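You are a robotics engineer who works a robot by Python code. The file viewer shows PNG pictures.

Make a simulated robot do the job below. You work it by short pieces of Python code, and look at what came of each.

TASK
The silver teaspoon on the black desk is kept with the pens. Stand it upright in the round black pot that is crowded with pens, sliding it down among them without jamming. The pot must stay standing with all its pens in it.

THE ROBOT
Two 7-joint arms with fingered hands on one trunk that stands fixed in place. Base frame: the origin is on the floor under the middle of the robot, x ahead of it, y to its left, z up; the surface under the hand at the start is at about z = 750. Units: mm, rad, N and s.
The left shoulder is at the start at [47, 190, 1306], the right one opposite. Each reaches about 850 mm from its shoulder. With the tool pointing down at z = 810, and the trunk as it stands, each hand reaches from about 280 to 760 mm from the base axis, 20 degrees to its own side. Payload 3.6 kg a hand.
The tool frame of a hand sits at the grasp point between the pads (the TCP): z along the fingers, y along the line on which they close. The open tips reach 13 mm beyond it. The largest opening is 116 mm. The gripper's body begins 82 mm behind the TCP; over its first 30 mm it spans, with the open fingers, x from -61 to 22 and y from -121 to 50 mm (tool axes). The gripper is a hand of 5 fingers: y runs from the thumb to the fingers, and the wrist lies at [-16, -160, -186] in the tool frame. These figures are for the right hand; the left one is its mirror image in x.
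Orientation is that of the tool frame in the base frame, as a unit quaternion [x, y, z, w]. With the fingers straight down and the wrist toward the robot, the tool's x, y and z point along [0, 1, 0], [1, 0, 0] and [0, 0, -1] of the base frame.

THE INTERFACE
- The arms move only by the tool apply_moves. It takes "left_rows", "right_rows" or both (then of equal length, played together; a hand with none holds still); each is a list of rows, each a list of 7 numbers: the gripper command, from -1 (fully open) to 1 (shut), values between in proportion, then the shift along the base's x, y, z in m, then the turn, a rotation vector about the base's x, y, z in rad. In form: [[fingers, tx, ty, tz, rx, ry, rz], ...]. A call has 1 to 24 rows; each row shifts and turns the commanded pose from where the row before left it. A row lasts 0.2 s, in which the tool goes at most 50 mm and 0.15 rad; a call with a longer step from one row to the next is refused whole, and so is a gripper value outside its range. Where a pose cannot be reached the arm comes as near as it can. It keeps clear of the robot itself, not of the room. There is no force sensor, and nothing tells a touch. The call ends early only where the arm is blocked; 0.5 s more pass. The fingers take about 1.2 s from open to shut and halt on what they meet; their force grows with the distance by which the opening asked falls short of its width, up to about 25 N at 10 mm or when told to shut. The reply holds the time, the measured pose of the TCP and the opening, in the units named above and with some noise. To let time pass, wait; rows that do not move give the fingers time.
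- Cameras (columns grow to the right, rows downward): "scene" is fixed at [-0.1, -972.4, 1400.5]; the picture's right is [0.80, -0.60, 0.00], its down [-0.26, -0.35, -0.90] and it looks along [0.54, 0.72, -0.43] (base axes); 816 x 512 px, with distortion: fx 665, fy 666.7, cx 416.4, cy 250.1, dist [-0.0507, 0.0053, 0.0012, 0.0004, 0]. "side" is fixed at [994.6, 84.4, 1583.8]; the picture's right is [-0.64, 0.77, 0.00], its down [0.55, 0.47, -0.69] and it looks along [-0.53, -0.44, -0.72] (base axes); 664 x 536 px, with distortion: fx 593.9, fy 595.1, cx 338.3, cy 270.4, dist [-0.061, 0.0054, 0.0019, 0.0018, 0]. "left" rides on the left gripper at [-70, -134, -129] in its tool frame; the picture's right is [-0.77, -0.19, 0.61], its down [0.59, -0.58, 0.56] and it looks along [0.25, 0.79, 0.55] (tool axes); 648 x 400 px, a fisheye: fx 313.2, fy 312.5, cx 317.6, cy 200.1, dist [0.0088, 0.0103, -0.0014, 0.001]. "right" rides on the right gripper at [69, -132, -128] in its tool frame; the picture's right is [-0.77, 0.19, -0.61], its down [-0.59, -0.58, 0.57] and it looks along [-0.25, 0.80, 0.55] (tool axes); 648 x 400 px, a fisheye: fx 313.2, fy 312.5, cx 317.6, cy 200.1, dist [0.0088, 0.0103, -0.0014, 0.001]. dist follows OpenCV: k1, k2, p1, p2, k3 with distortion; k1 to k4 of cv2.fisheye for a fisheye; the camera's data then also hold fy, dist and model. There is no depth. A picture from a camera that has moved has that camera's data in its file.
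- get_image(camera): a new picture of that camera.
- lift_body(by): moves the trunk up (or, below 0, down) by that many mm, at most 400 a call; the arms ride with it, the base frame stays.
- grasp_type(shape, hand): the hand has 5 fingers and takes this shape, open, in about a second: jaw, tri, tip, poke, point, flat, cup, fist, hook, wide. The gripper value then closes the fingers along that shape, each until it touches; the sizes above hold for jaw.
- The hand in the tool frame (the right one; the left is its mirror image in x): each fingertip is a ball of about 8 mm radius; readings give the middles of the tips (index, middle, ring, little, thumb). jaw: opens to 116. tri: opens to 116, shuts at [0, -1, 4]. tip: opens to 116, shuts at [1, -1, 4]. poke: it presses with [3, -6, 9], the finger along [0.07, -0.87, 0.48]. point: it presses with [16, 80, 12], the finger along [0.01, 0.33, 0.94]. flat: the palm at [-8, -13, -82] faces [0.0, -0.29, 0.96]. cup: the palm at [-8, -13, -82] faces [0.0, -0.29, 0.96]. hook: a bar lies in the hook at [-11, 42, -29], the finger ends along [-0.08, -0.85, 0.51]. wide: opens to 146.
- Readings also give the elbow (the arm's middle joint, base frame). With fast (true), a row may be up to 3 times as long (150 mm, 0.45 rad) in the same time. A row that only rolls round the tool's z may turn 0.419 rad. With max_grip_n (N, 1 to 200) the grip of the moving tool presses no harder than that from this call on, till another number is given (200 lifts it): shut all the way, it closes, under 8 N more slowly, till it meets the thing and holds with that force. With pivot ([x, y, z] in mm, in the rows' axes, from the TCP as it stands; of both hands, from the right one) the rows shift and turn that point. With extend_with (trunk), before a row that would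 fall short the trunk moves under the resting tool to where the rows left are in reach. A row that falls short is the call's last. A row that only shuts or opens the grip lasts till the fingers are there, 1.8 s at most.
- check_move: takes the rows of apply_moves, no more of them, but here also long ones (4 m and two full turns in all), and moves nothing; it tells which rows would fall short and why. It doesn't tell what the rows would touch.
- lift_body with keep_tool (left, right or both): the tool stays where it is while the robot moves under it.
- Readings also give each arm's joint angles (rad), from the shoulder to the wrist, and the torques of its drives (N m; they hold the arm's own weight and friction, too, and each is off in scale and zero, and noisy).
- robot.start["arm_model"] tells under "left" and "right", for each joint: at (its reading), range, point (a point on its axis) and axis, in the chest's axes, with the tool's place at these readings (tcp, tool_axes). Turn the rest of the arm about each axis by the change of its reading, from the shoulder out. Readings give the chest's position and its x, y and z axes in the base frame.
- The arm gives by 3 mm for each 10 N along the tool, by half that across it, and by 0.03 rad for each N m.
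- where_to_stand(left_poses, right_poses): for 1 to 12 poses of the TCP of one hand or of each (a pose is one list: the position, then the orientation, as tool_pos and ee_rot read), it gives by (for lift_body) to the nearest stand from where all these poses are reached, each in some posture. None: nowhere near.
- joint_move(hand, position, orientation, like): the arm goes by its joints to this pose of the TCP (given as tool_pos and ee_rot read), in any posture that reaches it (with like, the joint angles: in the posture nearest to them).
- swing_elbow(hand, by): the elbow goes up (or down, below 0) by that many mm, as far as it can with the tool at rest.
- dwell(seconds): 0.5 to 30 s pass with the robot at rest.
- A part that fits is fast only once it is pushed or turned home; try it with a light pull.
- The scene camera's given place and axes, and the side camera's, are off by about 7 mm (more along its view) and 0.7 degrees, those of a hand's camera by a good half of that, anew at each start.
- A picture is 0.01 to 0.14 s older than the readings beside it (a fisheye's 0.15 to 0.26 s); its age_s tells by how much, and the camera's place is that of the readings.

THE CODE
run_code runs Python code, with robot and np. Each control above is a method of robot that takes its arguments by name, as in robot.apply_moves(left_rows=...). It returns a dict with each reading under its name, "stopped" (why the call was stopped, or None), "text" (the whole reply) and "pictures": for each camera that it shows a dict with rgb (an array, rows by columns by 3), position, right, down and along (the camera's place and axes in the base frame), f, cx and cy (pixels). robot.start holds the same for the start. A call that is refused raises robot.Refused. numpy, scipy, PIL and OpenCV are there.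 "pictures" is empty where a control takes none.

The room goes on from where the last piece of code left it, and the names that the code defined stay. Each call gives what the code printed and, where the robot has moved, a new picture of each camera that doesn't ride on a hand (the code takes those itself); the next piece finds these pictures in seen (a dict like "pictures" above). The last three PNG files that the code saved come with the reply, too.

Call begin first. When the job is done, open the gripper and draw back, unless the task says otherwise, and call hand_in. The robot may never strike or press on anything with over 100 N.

Request:
begin()

```text
The code runs in /workdir/runs/start0.
t: 0.0
left_tool_pos: [617.6, 58.6, 1101.1]
left_ee_rot: [0.707, 0.707, 0.0, 0.0]
left_width: 116.2
left_shape: jaw
left_fingertips: [[-9.3, 66.9, 4.6], [9.8, 65.5, 4.8], [27.9, 65.5, 0.0], [44.0, 66.2, -20.0], [0.0, -66.9, 4.0]]
left_joint angles: [0.998, 0.59, -0.681, 1.765, 0.436, -1.534, 0.944]
left_joint torques: [11.71, 4.06, 5.7, 3.74, -1.3, 0.54, 0.17]
left_elbow: [309.4, 300.0, 1178.3]
right_tool_pos: [443.5, -401.4, 1066.0]
right_ee_rot: [0.707, 0.707, 0.0, -0.001]
right_width: 115.8
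right_shape: jaw
right_fingertips: [[9.2, 65.9, 5.1], [-9.7, 66.7, 5.4], [-27.2, 65.3, 0.5], [-44.2, 66.2, -19.5], [-0.2, -67.5, 3.9]]
right_joint angles: [-0.124, 2.086, -0.389, 2.124, 0.424, -0.274, 1.62]
right_joint torques: [6.84, 10.72, 6.65, -2.06, -0.26, -0.13, 0.09]
right_elbow: [64.8, -470.9, 1438.2]
trunk travel left (down, up): [-491.0, 272.0]
chest position: [10.7, -0.1, 1297.7]
chest axes: [[0.9994, 0.0, -0.0336], [0.0, 1.0, 0.0002], [0.0336, -0.0002, 0.9994]]
at 0 s; pictures: scene, side
```

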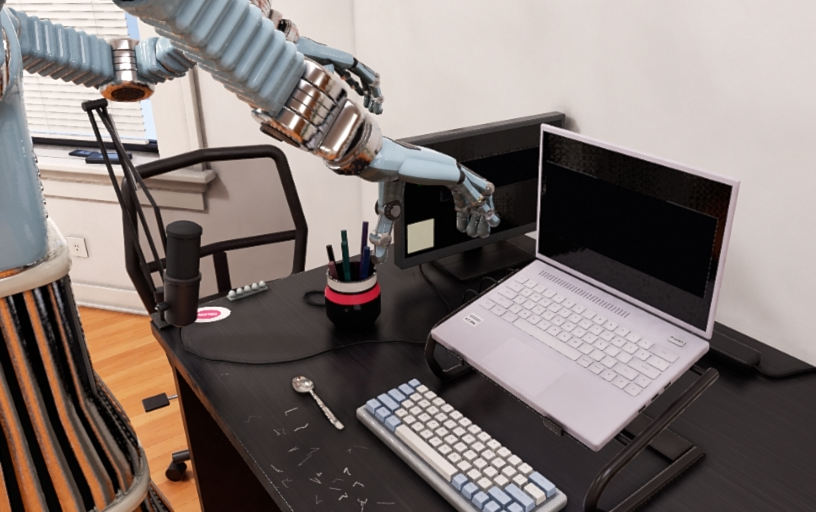

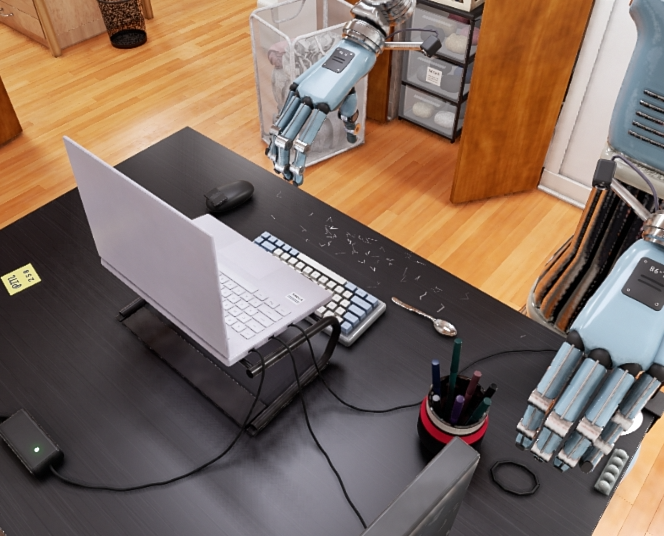

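```python
import numpy as np, cv2, json
from PIL import Image
print(robot.start.keys())
for k,v in robot.start.items():
    if k not in('pictures','text'): print(k, v)
P={}
for c in ['scene','side','left','right']:
    r=robot.get_image(camera=c)
    print(r.keys())
    p=r['pictures'][c]
    P[c]=p
    print({k:v for k,v in p.items() if k!='rgb'})
def save(p,name,crop=None,s=1):
    im=p['rgb'] if isinstance(p,dict) else p
    if crop: im=im[crop[1]:crop[3],crop[0]:crop[2]]
    if s!=1: im=cv2.resize(im,None,fx=s,fy=s,interpolation=cv2.INTER_CUBIC)
    Image.fromarray(im).save(name)
save(P['left'],'l.png',s=1.5);save(P['right'],'r.png',s=1.5)
save(P['scene'],'s.png',(260,200,420,450),4)
```

```text
dict_keys(['stopped', 'text', 't', 'left_tool_pos', 'left_ee_rot', 'left_width', 'left_shape', 'left_fingertips', 'left_joint angles', 'left_joint torques', 'left_elbow', 'right_tool_pos', 'right_ee_rot', 'right_width', 'right_shape', 'right_fingertips', 'right_joint angles', 'right_joint torques', 'right_elbow', 'trunk travel left (down, up)', 'chest position', 'chest axes', 'pictures', 'arm_model'])
stopped None
t 0.0
left_tool_pos [617.6, 58.6, 1101.1]
left_ee_rot [0.707, 0.707, 0.0, 0.0]
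left_width 116.2
left_shape jaw
left_fingertips [[-9.3, 66.9, 4.6], [9.8, 65.5, 4.8], [27.9, 65.5, 0.0], [44.0, 66.2, -20.0], [0.0, -66.9, 4.0]]
left_joint angles [0.998, 0.59, -0.681, 1.765, 0.436, -1.534, 0.944]
left_joint torques [11.71, 4.06, 5.7, 3.74, -1.3, 0.54, 0.17]
left_elbow [309.4, 300.0, 1178.3]
right_tool_pos [443.5, -401.4, 1066.0]
right_ee_rot [0.707, 0.707, 0.0, -0.001]
right_width 115.8
right_shape jaw
right_fingertips [[9.2, 65.9, 5.1], [-9.7, 66.7, 5.4], [-27.2, 65.3, 0.5], [-44.2, 66.2, -19.5], [-0.2, -67.5, 3.9]]
right_joint angles [-0.124, 2.086, -0.389, 2.124, 0.424, -0.274, 1.62]
right_joint torques [6.84, 10.72, 6.65, -2.06, -0.26, -0.13, 0.09]
right_elbow [64.8, -470.9, 1438.2]
trunk travel left (down, up) [-491.0, 272.0]
chest position [10.7, -0.1, 1297.7]
chest axes [[0.9994, 0.0, -0.0336], [0.0, 1.0, 0.0002], [0.0336, -0.0002, 0.9994]]
arm_model {'left': {'at': [0.9985, 0.58957, -0.6812, 1.76523, 0.43703, -1.53467, 0.94352], 'range': [[-1.15192, 2.96706], [-0.40143, 2.56563], [-2.56563, 2.56563], [0.03491, 2.51327], [-2.86234, 2.86234], [-2.00713, 2.00713], [-3.00197, 3.00197]], 'point': [[19.6, 124.9, 0.0], [36.5, 190.2, 8.8], [112.0, 230.1, -29.7], [304.6, 301.5, -109.2], [368.2, 235.0, -79.8], [447.6, 76.6, 3.6], [489.7, 76.5, -31.8]], 'axis': [[0.0001, -0.9554, -0.2953], [0.5414, -0.2482, 0.8033], [-0.8058, -0.426, 0.4114], [-0.1544, -0.5196, -0.8404], [-0.4053, 0.809, -0.4257], [-0.5213, -0.5871, -0.6194], [-0.7651, 0.0001, 0.6439]], 'slides': [False, False, False, False, False, False, False], 'tcp': [613.9, 60.3, -177.3], 'tool_axes': [[-0.0001, 1.0, -0.0002], [0.9994, 0.0001, 0.0335], [0.0335, -0.0002, -0.9994]]}, 'right': {'at': [-0.12427, 2.0848, -0.38938, 2.12441, 0.42342, -0.27471, 1.61932], 'range': [[-1.15192, 2.96706], [-0.40143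, 2.56563], [-2.56563, 2.56563], [0.03491, 2.51327], [-2.86234, 2.86234], [-2.00713, 2.00713], [-3.00197, 3.00197]], 'point': [[19.6, -124.3, 0.1], [17.1, -192.2, 0.3], [19.6, -273.8, 46.2], [50.7, -470.4, 140.5], [131.9, -470.4, 87.9], [274.4, -417.3, -35.4], [316.5, -417.3, -70.8]], 'axis': [[-0.0001, -0.9553, 0.2958], [-0.9923, 0.0367, 0.1181], [0.0262, -0.8711, 0.4904], [0.4886, 0.4391, 0.754], [0.7281, 0.2711, -0.6296], [0.643, 0.0485, 0.7644], [0.7652, 0.0002, -0.6437]], 'slides': [False, False, False, False, False, False, False], 'tcp': [440.7, -401.1, -216.2], 'tool_axes': [[-0.0002, 1.0, 0.0001], [0.9994, 0.0001, 0.0337], [0.0337, 0.0001, -0.9994]]}}
dict_keys(['stopped', 'text', 'taken', 'pictures'])
{'position': array([-1.0000e-01, -9.7240e+02,  1.4005e+03]), 'right': array([ 0.7983, -0.6023,  0.    ]), 'down': array([-0.2606, -0.3454, -0.9016]), 'along': array([ 0.543 ,  0.7197, -0.4327]), 'f': 665.0, 'cx': 416.4, 'cy': 250.1, 'fy': 666.7, 'dist': array([-0.0507,  0.0053,  0.0012,  0.0004,  0.    ]), 'model': 'radial', 'age_s': 0.041}
dict_keys(['stopped', 'text', 'taken', 'pictures'])
{'position': array([ 994.6,   84.4, 1583.8]), 'right': array([-0.644,  0.765,  0.   ]), 'down': array([ 0.5545,  0.4668, -0.689 ]), 'along': array([-0.5271, -0.4437, -0.7248]), 'f': 593.9, 'cx': 338.3, 'cy': 270.4, 'fy': 595.1, 'dist': array([-0.061 ,  0.0054,  0.0019,  0.0018,  0.    ]), 'model': 'radial', 'age_s': 0.037}
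dict_keys(['stopped', 'text', 'taken', 'pictures'])
{'position': array([ 484.5,  -11. , 1228.3]), 'right': array([-0.1875, -0.7687, -0.6116]), 'down': array([-0.5763,  0.5902, -0.5653]), 'along': array([ 0.7955,  0.2464, -0.5536]), 'f': 313.2, 'cx': 317.6, 'cy': 200.1, 'fy': 312.5, 'dist': array([ 0.0088,  0.0103, -0.0014,  0.001 ]), 'model': 'fisheye', 'age_s': 0.206}
dict_keys(['stopped', 'text', 'taken', 'pictures'])
{'position': array([ 311.5, -332.6, 1195.4]), 'right': array([ 0.1869, -0.7695,  0.6106]), 'down': array([-0.5774, -0.589 , -0.5655]), 'along': array([ 0.7948, -0.2468, -0.5544]), 'f': 313.2, 'cx': 317.6, 'cy': 200.1, 'fy': 312.5, 'dist': array([ 0.0088,  0.0103, -0.0014,  0.001 ]), 'model': 'fisheye', 'age_s': 0.192}
at 0 s; pictures: l.png, r.png, s.png
```

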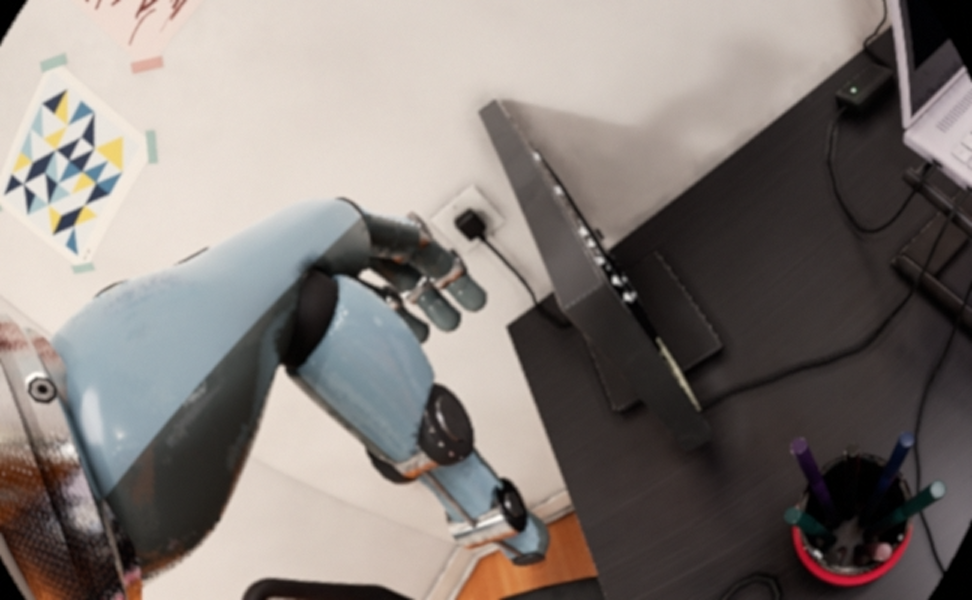

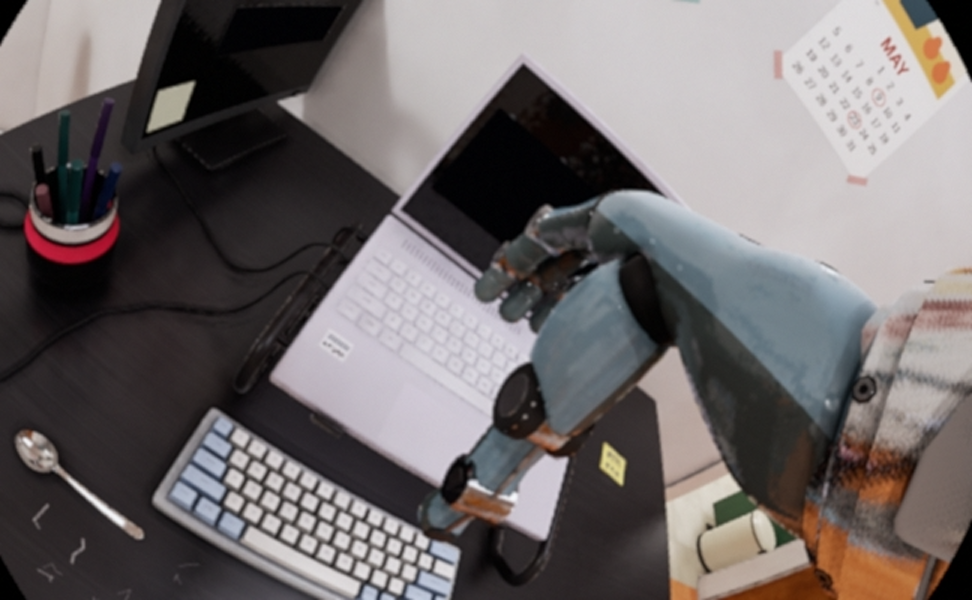

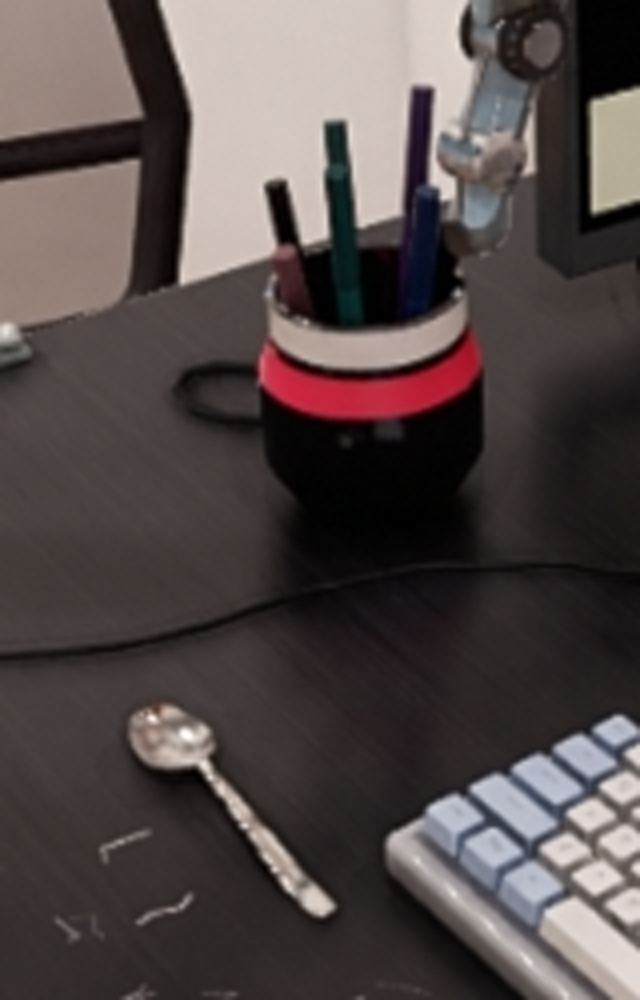

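```python
from scipy.spatial.transform import Rotation as Rot
def K(p): return np.array([[p['f'],0,p['cx']],[0,p['fy'],p['cy']],[0,0,1.]])
def RC(p): return np.array([p['right'],p['down'],p['along']])
def ray(p,uv):
    pt=np.array([[uv]],float)
    if p['model']=='fisheye': n=cv2.fisheye.undistortPoints(pt,K(p),np.array(p['dist'],float))[0,0]
    else: n=cv2.undistortPoints(pt,K(p),np.array(p['dist'],float))[0,0]
    d=RC(p).T@np.array([n[0],n[1],1]); return np.array(p['position'],float),d/np.linalg.norm(d)
def proj(p,X):
    X=np.atleast_2d(np.array(X,float)); c=(X-p['position'])@RC(p).T
    if p['model']=='fisheye': u,_=cv2.fisheye.projectPoints(c[None],np.zeros(3),np.zeros(3),K(p),np.array(p['dist'],float))
    else: u,_=cv2.projectPoints(c,np.zeros(3),np.zeros(3),K(p),np.array(p['dist'],float))
    return u.reshape(-1,2)
def onz(p,uv,z):
    o,d=ray(p,uv); return o+d*(z-o[2])/d[2]
def tri(obs):
    A=np.zeros((3,3));b=np.zeros(3);rs=[]
    for p,uv in obs:
        o,d=ray(p,uv);M=np.eye(3)-np.outer(d,d);A+=M;b+=M@o;rs.append((o,M))
    X=np.linalg.solve(A,b); return X.round(1),[round(float(np.linalg.norm(M@(X-o))),1) for o,M in rs]
np.set_printoptions(suppress=True,precision=3,linewidth=160)
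save(P['side'],'sd.png',(370,280,520,470),5)
save(P['left'],'l.png',(490,270,648,400),6)
save(P['right'],'r.png',(0,50,140,380),3)
```

```text
at 0 s; pictures: sd.png, l.png, r.png
```

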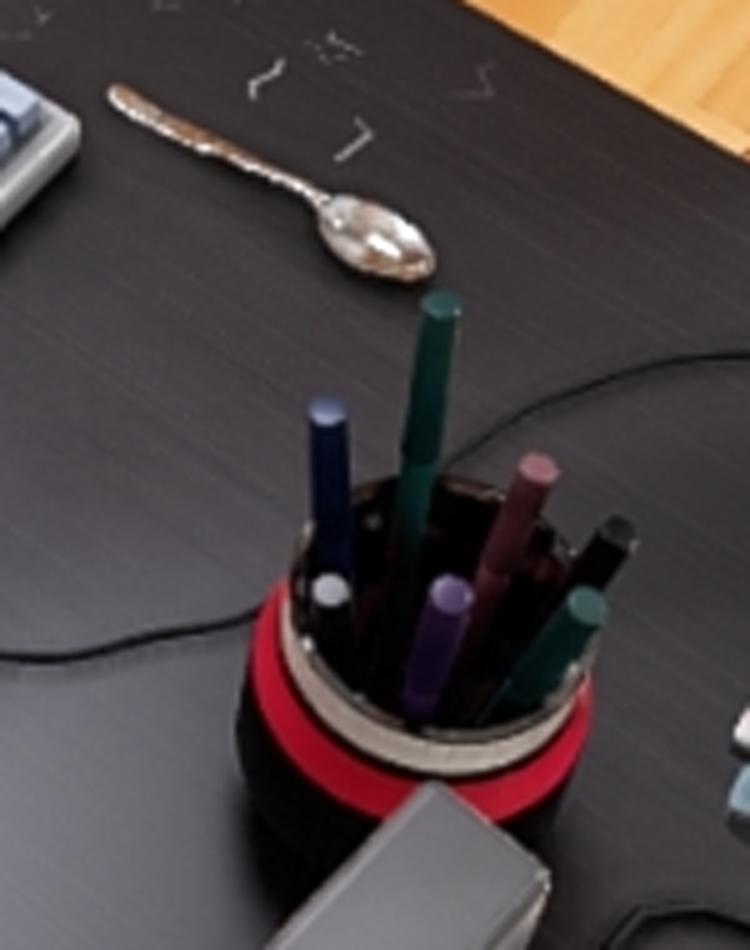

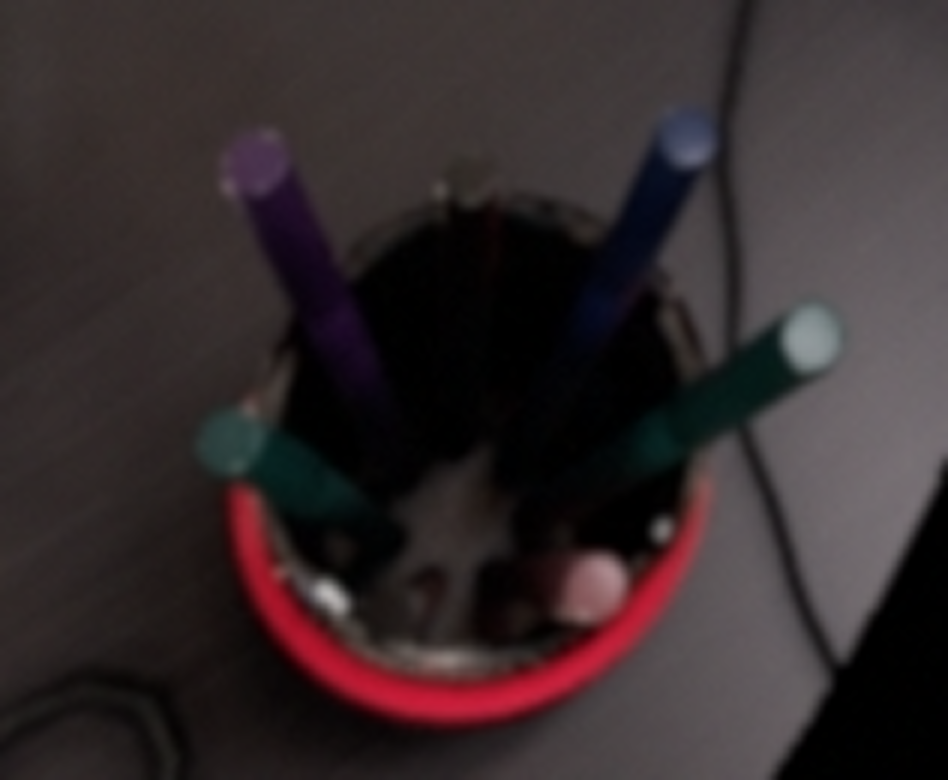

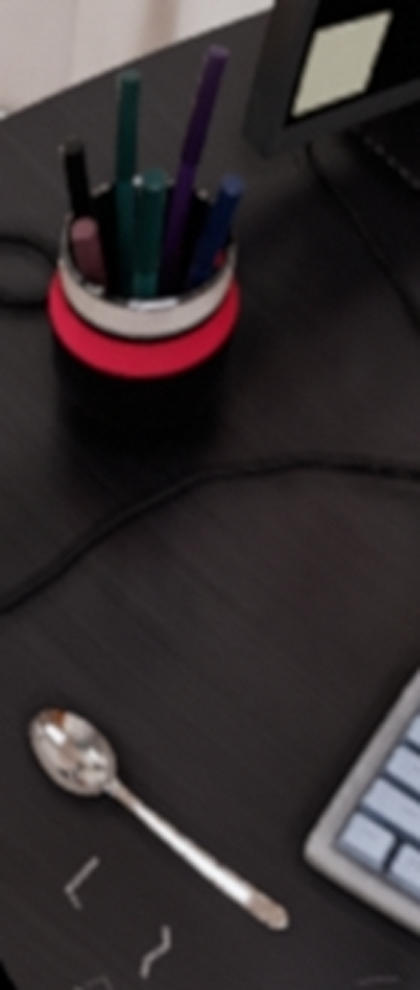

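```python
def C(off,s): return lambda u,v:(off[0]+(u+.5)/s-.5,off[1]+(v+.5)/s-.5)
sc=C((260,200),4);sd=C((370,280),5);lf=C((490,270),6);rt=C((0,50),3)
S,D,L,R=P['scene'],P['side'],P['left'],P['right']
pts={
'handle end':[(S,sc(327,913)),(D,sd(110,92)),(R,rt(285,924))],
'neck':[(S,sc(205,765)),(D,sd(322,202)),(R,rt(112,786))],
'bowl tip':[(S,sc(143,708)),(D,sd(432,272)),(R,rt(38,714))],
'purple':[(S,sc(422,90)),(D,sd(451,594)),(L,lf(257,163)),(R,rt(218,52))],
'blue':[(S,sc(426,191)),(D,sd(327,411)),(L,lf(686,140)),(R,rt(232,183))],
'greenNear':[(S,sc(338,170)),(D,sd(441,305)),(L,lf(810,338)),(R,rt(155,177))],
'greenFar':[(S,sc(335,125)),(D,sd(587,606)),(L,lf(230,443)),(R,rt(129,76))],
'pink':[(S,sc(286,250)),(D,sd(539,468)),(L,lf(592,586)),(R,rt(85,226))],
'black':[(S,sc(276,185)),(D,sd(618,532)),(R,rt(73,146))],
'black2':[(D,sd(331,589)),(L,lf(468,180))],
'rimc':[(S,sc(366,286)),(D,sd(443,608)),(L,lf(485,432)),(R,rt(148,242))],
}
for k,v in pts.items(): print(k,tri(v))
for k in ['handle end','neck','bowl tip']:
    print(k,[onz(p,uv,752).round(0) for p,uv in pts[k]])
```

```text
handle end (array([ 375.1, -304.4,  749.2]), [6.6, 2.7, 4.0])
neck (array([ 375.8, -211.7,  758.5]), [5.7, 1.9, 3.9])
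bowl tip (array([ 376.1, -164.7,  757.7]), [8.0, 2.4, 5.8])
purple (array([586.3, -53.8, 930.9]), [6.7, 4.4, 4.9, 6.8])
blue (array([ 548.6, -113.7,  915. ]), [6.6, 5.1, 5.4, 6.6])
greenNear (array([ 510.8, -104.6,  931.9]), [6.0, 4.7, 6.0, 7.1])
greenFar (array([555.8, -28. , 913.5]), [6.4, 4.6, 5.4, 7.0])
pink (array([505.1, -67. , 882. ]), [6.0, 4.7, 5.9, 7.2])
black (array([521.8, -36.4, 897.6]), [8.2, 3.1, 5.3])
black2 (array([573.3, -92.2, 869.1]), [2.0, 2.0])
rimc (array([542.2, -70.2, 852.9]), [6.5, 5.4, 6.3, 6.8])
handle end [array([ 368., -303.,  752.]), array([ 380., -304.,  752.]), array([ 378., -307.,  752.])]
neck [array([ 375., -200.,  752.]), array([ 373., -215.,  752.]), array([ 380., -212.,  752.])]
bowl tip [array([ 373., -153.,  752.]), array([ 374., -168.,  752.]), array([ 382., -165.,  752.])]
at 0 s; pictures: none, as the robot has not moved
```

```python
st=dict(robot.start)
G={'left':-1.0,'right':-1.0}
def upd(r,show=True,hand='right'):
    global st
    st={**st,**{k:v for k,v in r.items() if k!='pictures'}}
    if show:
        print('t',r.get('t'),'stopped',r['stopped'],'|',hand,r[hand+'_tool_pos'],r[hand+'_ee_rot'],'w',r[hand+'_width'],'\n  q',r[hand+'_joint angles'],'elbow',r[hand+'_elbow'],'\n  tips',r[hand+'_fingertips'])
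    return r
def pose(h='right'): return np.array(st[h+'_tool_pos'],float),Rot.from_quat(st[h+'_ee_rot'])
def rows_to(p,Rt,h='right',g=None,step=40,rstep=0.12,frm=None):
    p0,R0=frm if frm else pose(h)
    if p is None: p=p0
    if Rt is None: Rt=R0
    d=np.array(p,float)-p0; rv=(Rt*R0.inv()).as_rotvec()
    n=int(max(1,np.ceil(np.linalg.norm(d)/step),np.ceil(np.linalg.norm(rv)/rstep)))
    g=G[h] if g is None else g
    return [[g,*(d/n/1000),*(rv/n)] for _ in range(n)]
def play(rows,h='right',show=True,**kw):
    for i in range(0,len(rows),24):
        r=robot.apply_moves(**{h+'_rows':[[float(x) for x in a] for a in rows[i:i+24]]},**kw)
        G[h]=rows[min(i+23,len(rows)-1)][0]
        upd(r,show and (i+24>=len(rows) or r['stopped'] is not None),h)
        if r['stopped']: print(r['text']);break
    return r
def go(p,Rt=None,h='right',g=None,step=40,rstep=0.12,show=True,**kw):
    return play(rows_to(p,Rt,h,g,step,rstep),h,show,**kw)
def grip(g,h='right',**kw): return play([[g,0,0,0,0,0,0]],h,**kw)
LOG=[]
def shot(c):
    r=robot.get_image(camera=c);p=r['pictures'][c]
    p=dict(p);p['cam']=c;p['st']=dict(st);LOG.append(p);p['id']=len(LOG)-1;return p
R0=Rot.from_quat([0.70711,0.70711,0,0])
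r=upd(robot.grasp_type(shape='tip',hand='right'))
print(r['text'])
a=shot('scene');b=shot('side');c=shot('right')
grip(0.5)
grip(1.0,max_grip_n=10)
a2=shot('scene');b2=shot('side');c2=shot('right')
def cr(p,box,s): return cv2.resize(p['rgb'][box[1]:box[3],box[0]:box[2]],None,fx=s,fy=s,interpolation=cv2.INTER_CUBIC)
save(np.hstack([cr(a,(340,110,540,290),3),cr(a2,(340,110,540,290),3)]),'a.png')
save(np.hstack([cr(b,(240,0,440,200),3),cr(b2,(240,0,440,200),3)]),'b.png')
save(np.hstack([c['rgb'],c2['rgb']]),'c.png')
```

```text
t 0.9 stopped None | right [443.4, -401.4, 1066.1] [0.707, 0.707, 0.0, -0.001] w 106.7 
  q [-0.124, 2.086, -0.389, 2.126, 0.424, -0.276, 1.62] elbow [64.8, -470.9, 1438.2] 
  tips [[-0.3, 65.8, 4.1], [-8.7, -19.5, -39.6], [-27.6, -25.1, -47.3], [-36.6, -27.7, -49.9], [-0.2, -67.5, 3.9]]
t: 0.9
left_tool_pos: [617.6, 58.6, 1101.1]
left_ee_rot: [0.707, 0.707, 0.0, 0.0]
left_width: 116.2
left_shape: jaw
left_fingertips: [[-9.3, 66.9, 4.6], [9.8, 65.5, 4.8], [27.9, 65.5, 0.0], [44.0, 66.2, -20.0], [0.0, -66.9, 4.0]]
left_joint angles: [0.998, 0.59, -0.681, 1.765, 0.436, -1.534, 0.944]
left_joint torques: [11.86, 4.17, 5.58, 3.65, -1.27, 0.54, 0.17]
left_elbow: [309.4, 300.0, 1178.3]
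right_tool_pos: [443.4, -401.4, 1066.1]
right_ee_rot: [0.707, 0.707, 0.0, -0.001]
right_width: 106.7
right_shape: tip
right_fingertips: [[-0.3, 65.8, 4.1], [-8.7, -19.5, -39.6], [-27.6, -25.1, -47.3], [-36.6, -27.7, -49.9], [-0.2, -67.5, 3.9]]
right_joint angles: [-0.124, 2.086, -0.389, 2.126, 0.424, -0.276, 1.62]
right_joint torques: [6.9, 10.37, 7.49, -2.13, -0.29, -0.17, 0.0]
right_elbow: [64.8, -470.9, 1438.2]
trunk travel left (down, up): [-491.0, 272.0]
chest position: [10.6, -0.1, 1297.7]
chest axes: [[0.9994, 0.0, -0.0336], [0.0, 1.0, 0.0002], [0.0336, -0.0002, 0.9994]]
t 3.6 stopped None | right [443.5, -401.4, 1066.0] [0.707, 0.707, 0.0, -0.001] w 26.4 
  q [-0.124, 2.086, -0.389, 2.124, 0.424, -0.274, 1.62] elbow [64.8, -470.9, 1438.2] 
  tips [[0.0, 21.9, 4.1], [-9.5, -19.6, -41.9], [-26.0, -27.1, -51.0], [-36.6, -28.3, -60.2], [1.0, -23.8, 4.6]]
t 6.3 stopped None | right [443.5, -401.4, 1066.0] [0.707, 0.707, 0.0, -0.001] w 0.1 
  q [-0.124, 2.086, -0.389, 2.124, 0.424, -0.274, 1.62] elbow [64.8, -470.9, 1438.2] 
  tips [[3.3, 2.7, 4.4], [-10.6, -17.8, -42.6], [-24.9, -27.4, -54.4], [-37.1, -29.3, -63.1], [2.4, -8.8, 3.1]]
at 6 s; pictures: scene, side, a.png, b.png, c.png
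```

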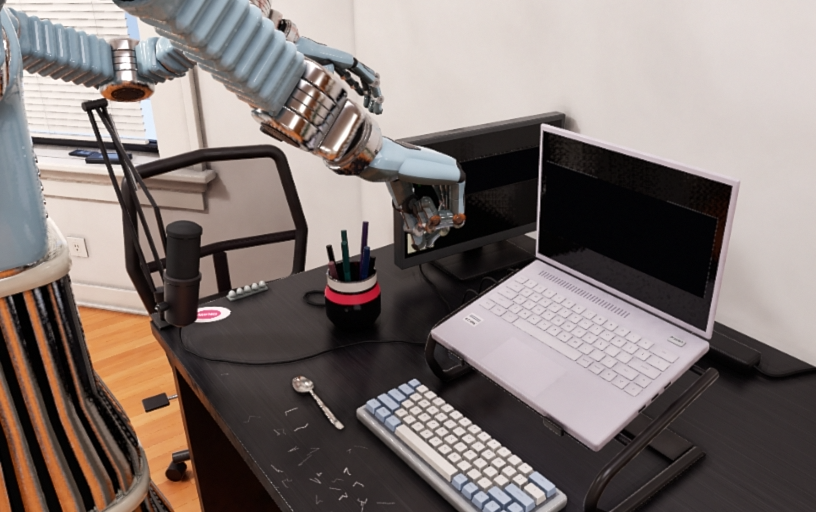

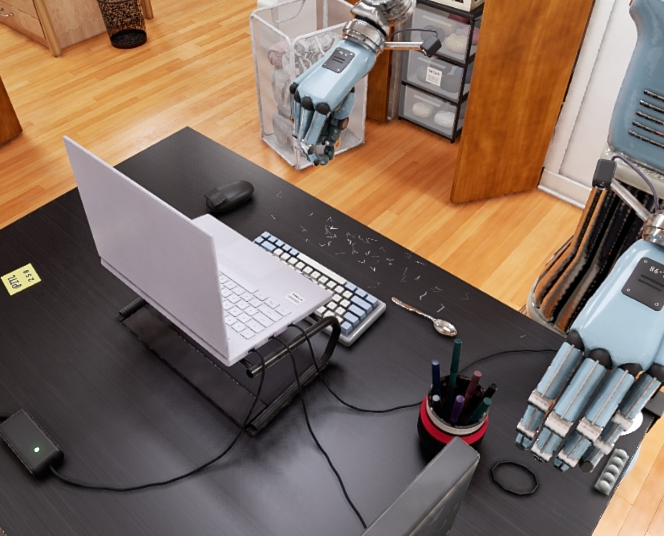

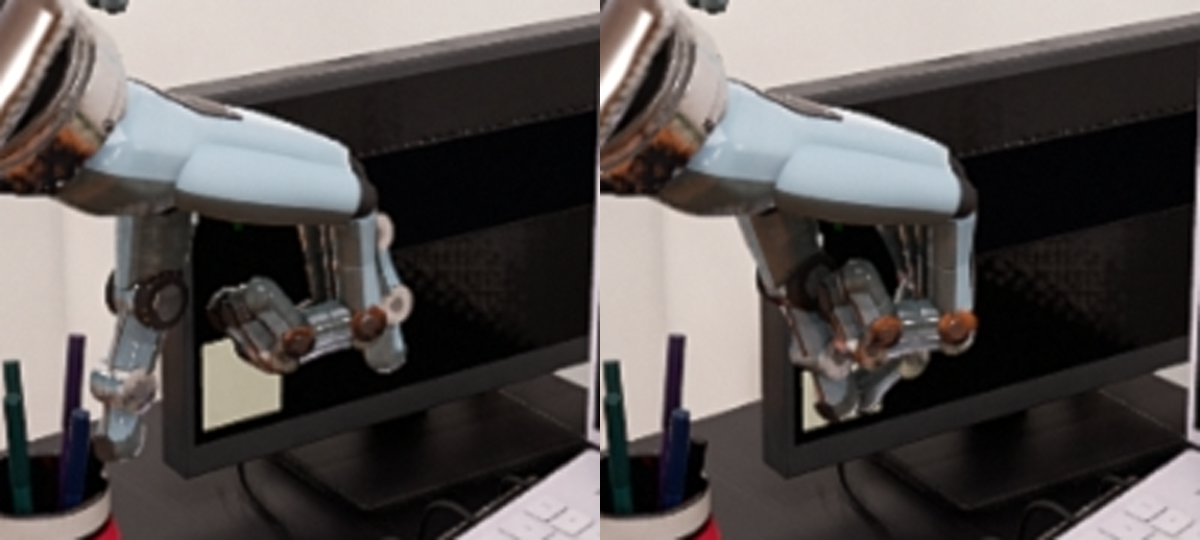

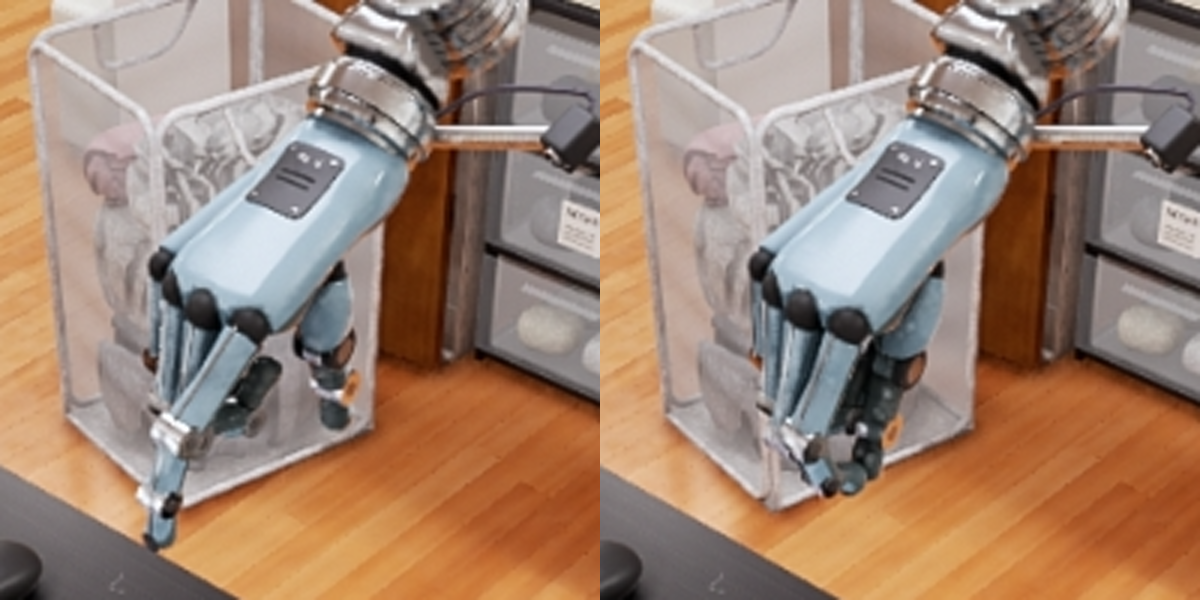

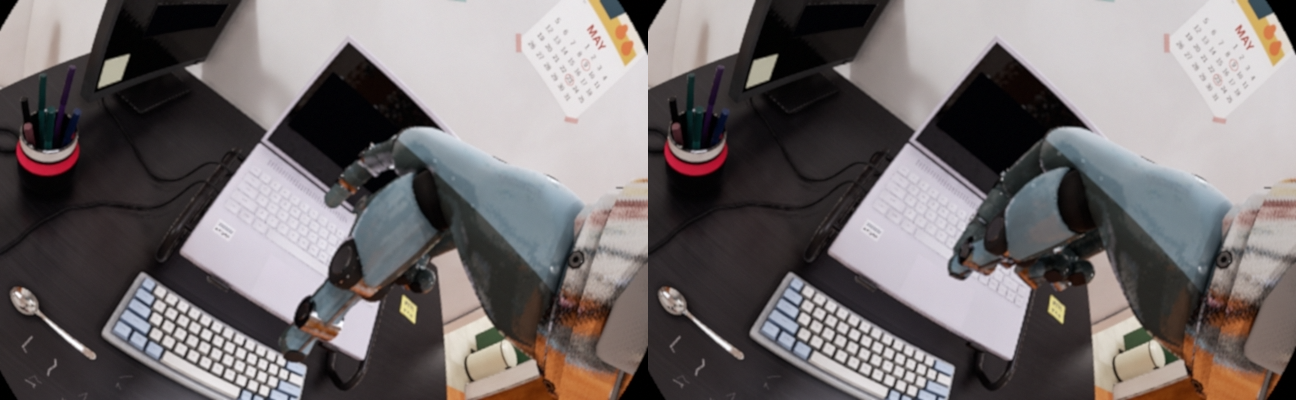

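```python
import time
def Rx(a):return Rot.from_euler('x',a,degrees=True)
def Ry(a):return Rot.from_euler('y',a,degrees=True)
def Rz(a):return Rot.from_euler('z',a,degrees=True)
def chk(p,Rt,h='right',frm=None):
    rows=rows_to(p,Rt,h,step=150,rstep=0.3,frm=frm)
    r=robot.check_move(**{h+'_rows':[[float(x) for x in a] for a in rows]}); return r
grip(-0.2,show=False)
r=chk([400,-290,950],R0);print(r.keys());print(r['text'])
go([400,-290,950],R0)
robot.dwell(seconds=0.5)
v1=shot('right');s1=shot('scene');d1=shot('side');l1=shot('left')
save(v1,'a.png',s=2)
```

```text
dict_keys(['stopped', 'text', 'every row is in reach', 'right fingertips at the last pose, as now bent (base frame)', 'pictures'])
every row is in reach
right fingertips at the last pose, as now bent (base frame): [[442.0, -290.0, 946.0], [379.0, -300.0, 992.0], [374.0, -315.0, 1002.0], [371.0, -327.0, 1011.0], [357.0, -290.0, 946.0]]
t 8.8 stopped None | right [398.6, -289.9, 951.9] [0.707, 0.707, 0.0, 0.001] w 69.3 
  q [-0.065, 1.391, -0.478, 2.351, 0.197, -0.883, 1.272] elbow [41.7, -495.8, 1226.3] 
  tips [[-0.1, 42.2, 5.2], [-9.6, -21.3, -41.6], [-25.0, -25.5, -51.9], [-36.0, -29.2, -60.3], [0.3, -42.8, 5.4]]
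at 9 s; pictures: scene, side, a.png
```

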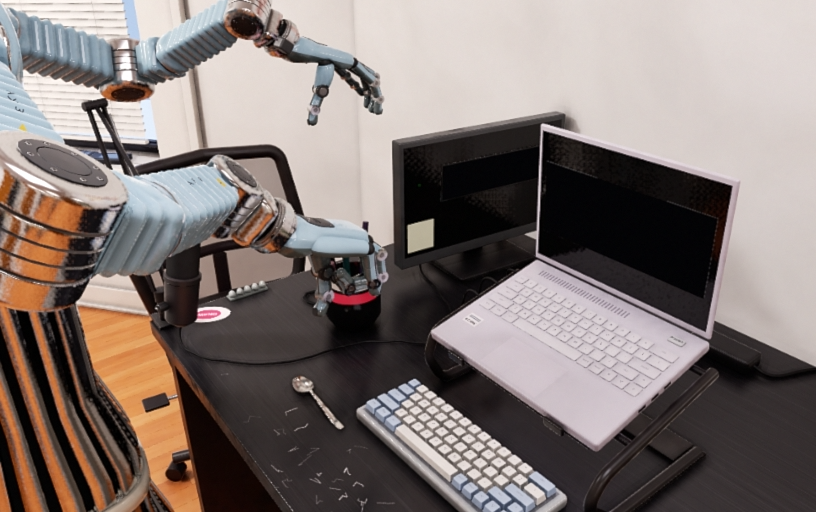

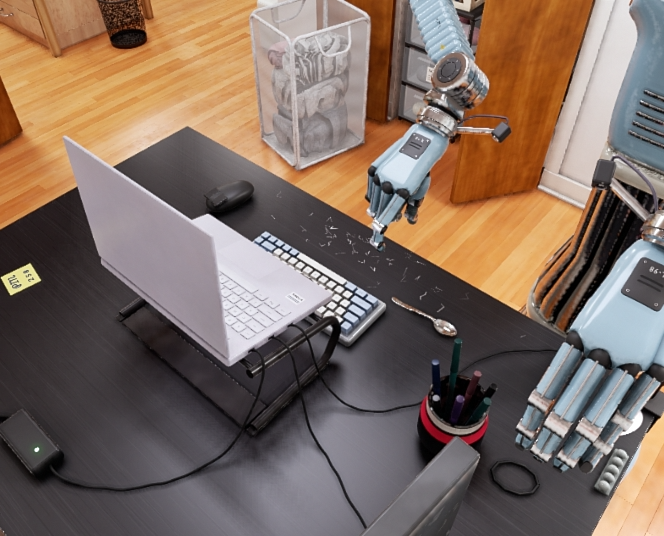

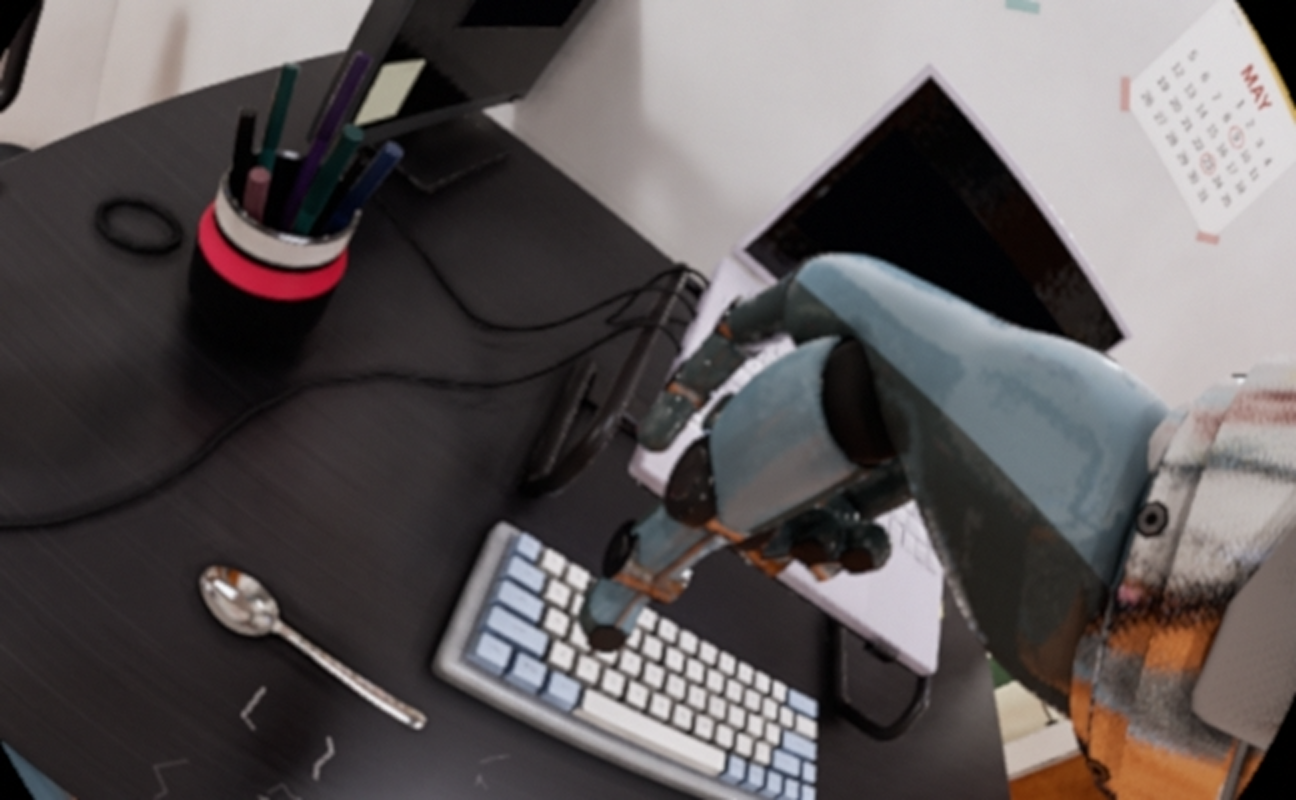

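```python
def settle(h='right',show=False,s=0.5): return upd(robot.dwell(seconds=s),show,h)
settle(show=True)
V=[P['right'],v1]
plan=[([380,-250,860],R0),([380,-200,840],Rz(25)*R0),([350,-330,850],Rz(50)*R0),([400,-130,900],Rz(15)*Ry(15)*R0),([380,-280,900],Rz(20)*Ry(20)*R0)]
for p,Rt in plan:
    r=chk(p,Rt)
    print(r['text'][:200])
    if 'every row is in reach' not in r['text']: continue
    go(p,Rt,show=False);settle(show=True)
    V.append(shot('right'))
save(np.vstack([np.hstack([V[2]['rgb'],V[3]['rgb']]),np.hstack([V[4]['rgb'],V[-1]['rgb']])]),'a.png')
print(len(V))
```

```text
t 9.8 stopped None | right [398.8, -290.1, 951.7] [0.707, 0.707, 0.0, -0.001] w 69.3 
  q [-0.063, 1.393, -0.478, 2.347, 0.201, -0.88, 1.272] elbow [41.7, -495.8, 1226.3] 
  tips [[-0.1, 42.2, 5.2], [-9.6, -21.3, -41.6], [-25.0, -25.5, -51.9], [-36.0, -29.2, -60.3], [0.3, -42.8, 5.4]]
every row is in reach
right fingertips at the last pose, as now bent (base frame): [[423.0, -250.0, 855.0], [360.0, -260.0, 900.0], [355.0, -275.0, 910.0], [352.0, -287.0, 919.0], [338.0, -250.0, 854.
t 11.3 stopped None | right [380.7, -248.2, 858.9] [0.708, 0.707, 0.0, 0.004] w 69.3 
  q [-0.087, 1.08, -0.661, 2.203, -0.124, -0.895, 1.244] elbow [24.0, -459.0, 1131.1] 
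  tips [[-0.1, 42.2, 5.2], [-9.6, -21.3, -41.6], [-25.0, -25.5, -51.9], [-36.0, -29.2, -60.3], [0.3, -42.8, 5.4]]
every row is in reach
right fingertips at the last pose, as now bent (base frame): [[419.0, -184.0, 835.0], [366.0, -219.0, 882.0], [368.0, -235.0, 892.0], [370.0, -247.0, 900.0], [342.0, -220.0, 836.
t 13.0 stopped None | right [380.0, -201.9, 839.8] [0.537, 0.843, 0.001, 0.001] w 69.3 
  q [0.089, 1.176, -0.857, 2.077, 0.023, -0.503, 1.005] elbow [64.2, -470.8, 1155.7] 
  tips [[-0.1, 42.2, 5.2], [-9.6, -21.3, -41.6], [-25.0, -25.5, -51.9], [-36.0, -29.2, -60.3], [0.3, -42.8, 5.4]]
every row is in reach
right fingertips at the last pose, as now bent (base frame): [[377.0, -297.0, 846.0], [345.0, -352.0, 892.0], [353.0, -366.0, 902.0], [360.0, -376.0, 911.0], [323.0, -363.0, 846.
t 14.9 stopped None | right [348.3, -327.3, 850.5] [0.342, 0.94, -0.002, -0.004] w 69.3 
  q [0.344, 1.532, -1.222, 1.721, 0.044, 0.37, 0.937] elbow [91.3, -500.1, 1268.8] 
  tips [[-0.1, 42.2, 5.2], [-9.6, -21.3, -41.6], [-25.0, -25.5, -51.9], [-36.0, -29.2, -60.3], [0.3, -42.8, 5.4]]
every row is in reach
right fingertips at the last pose, as now bent (base frame): [[440.0, -122.0, 885.0], [395.0, -144.0, 945.0], [397.0, -159.0, 956.0], [399.0, -171.0, 966.0], [361.0, -143.0, 907.
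t 17.1 stopped None | right [400.9, -131.9, 900.7] [0.603, 0.787, -0.105, -0.077] w 69.4 
  q [0.86, 1.129, -1.393, 2.236, 0.424, -1.073, 1.333] elbow [220.0, -432.6, 1218.6] 
  tips [[-0.1, 42.2, 5.2], [-9.6, -21.3, -41.6], [-25.0, -25.5, -51.9], [-36.0, -29.2, -60.3], [0.3, -42.8, 5.4]]
every row is in reach
right fingertips at the last pose, as now bent (base frame): [[417.0, -267.0, 880.0], [379.0, -292.0, 945.0], [383.0, -306.0, 956.0], [387.0, -318.0, 966.0], [341.0, -295.0, 909.
t 19.0 stopped None | right [379.3, -283.8, 898.4] [0.566, 0.806, -0.141, -0.101] w 69.4 
  q [0.864, 1.546, -1.506, 2.131, 0.717, -0.555, 0.925] elbow [144.1, -488.2, 1310.8] 
  tips [[-0.1, 42.2, 5.2], [-9.6, -21.3, -41.6], [-25.0, -25.5, -51.9], [-36.0, -29.2, -60.3], [0.3, -42.8, 5.4]]
7
at 19 s; pictures: scene, side, a.png
```

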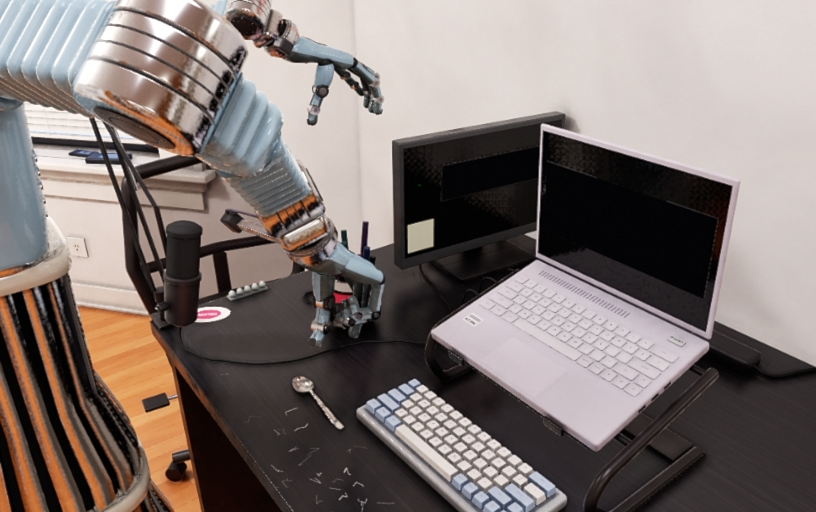

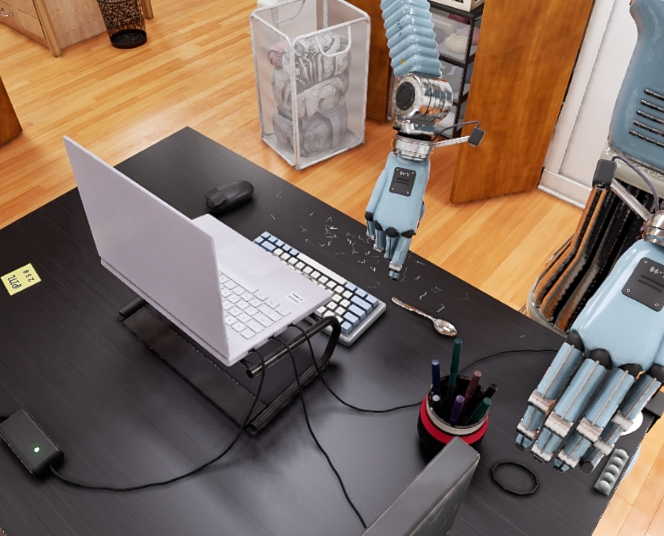

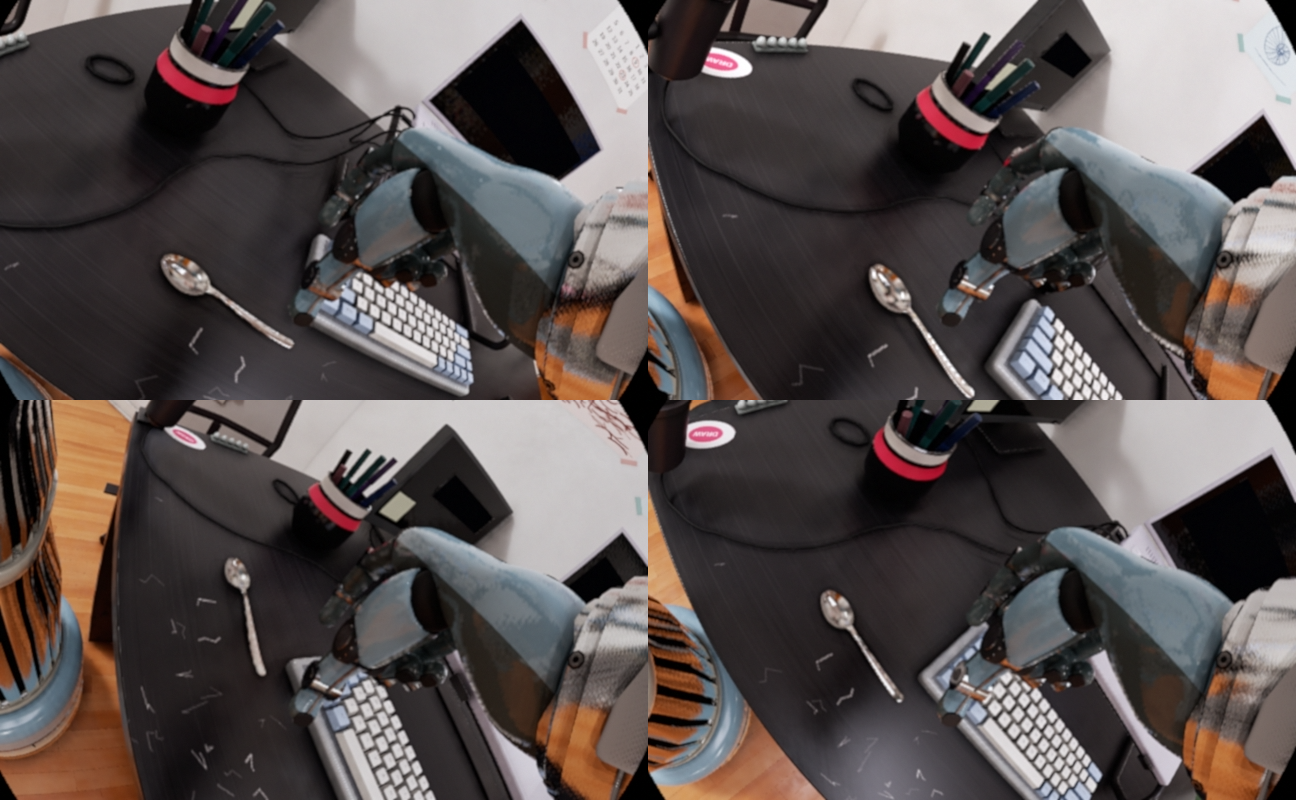

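```python
def ortho(p,z=750,xr=(280,440),yr=(-400,-140),s=2.5,gain=1.0):
    # image: up = +x, left = +y
    xs=xr[1]-np.arange(int((xr[1]-xr[0])*s))/s; ys=yr[1]-np.arange(int((yr[1]-yr[0])*s))/s
    X,Y=np.meshgrid(xs,ys,indexing='ij'); W=np.stack([X.ravel(),Y.ravel(),np.full(X.size,z)],1)
    u=proj(p,W).reshape(*X.shape,2).astype(np.float32)
    im=cv2.remap(p['rgb'],u[...,0],u[...,1],cv2.INTER_CUBIC)
    return np.clip(im*gain,0,255).astype(np.uint8)
def grid(im,xr,yr,s,d=20):
    im=im.copy()
    for x in range(int(np.ceil(xr[0]/d)*d),xr[1]+1,d):
        for y in range(int(np.ceil(yr[0]/d)*d),yr[1]+1,d):
            cv2.circle(im,(int((yr[1]-y)*s),int((xr[1]-x)*s)),1,(0,255,0),-1)
    return im
allv=V+[d1]
ims=[grid(ortho(p,gain=1.3),(280,440),(-400,-140),2.5) for p in allv]
save(np.vstack([np.hstack(ims[0:2]),np.hstack(ims[2:4])]),'a.png')
save(np.vstack([np.hstack(ims[4:6]),np.hstack(ims[6:8])]),'b.png')
```

```text
at 19 s; pictures: a.png, b.png
```

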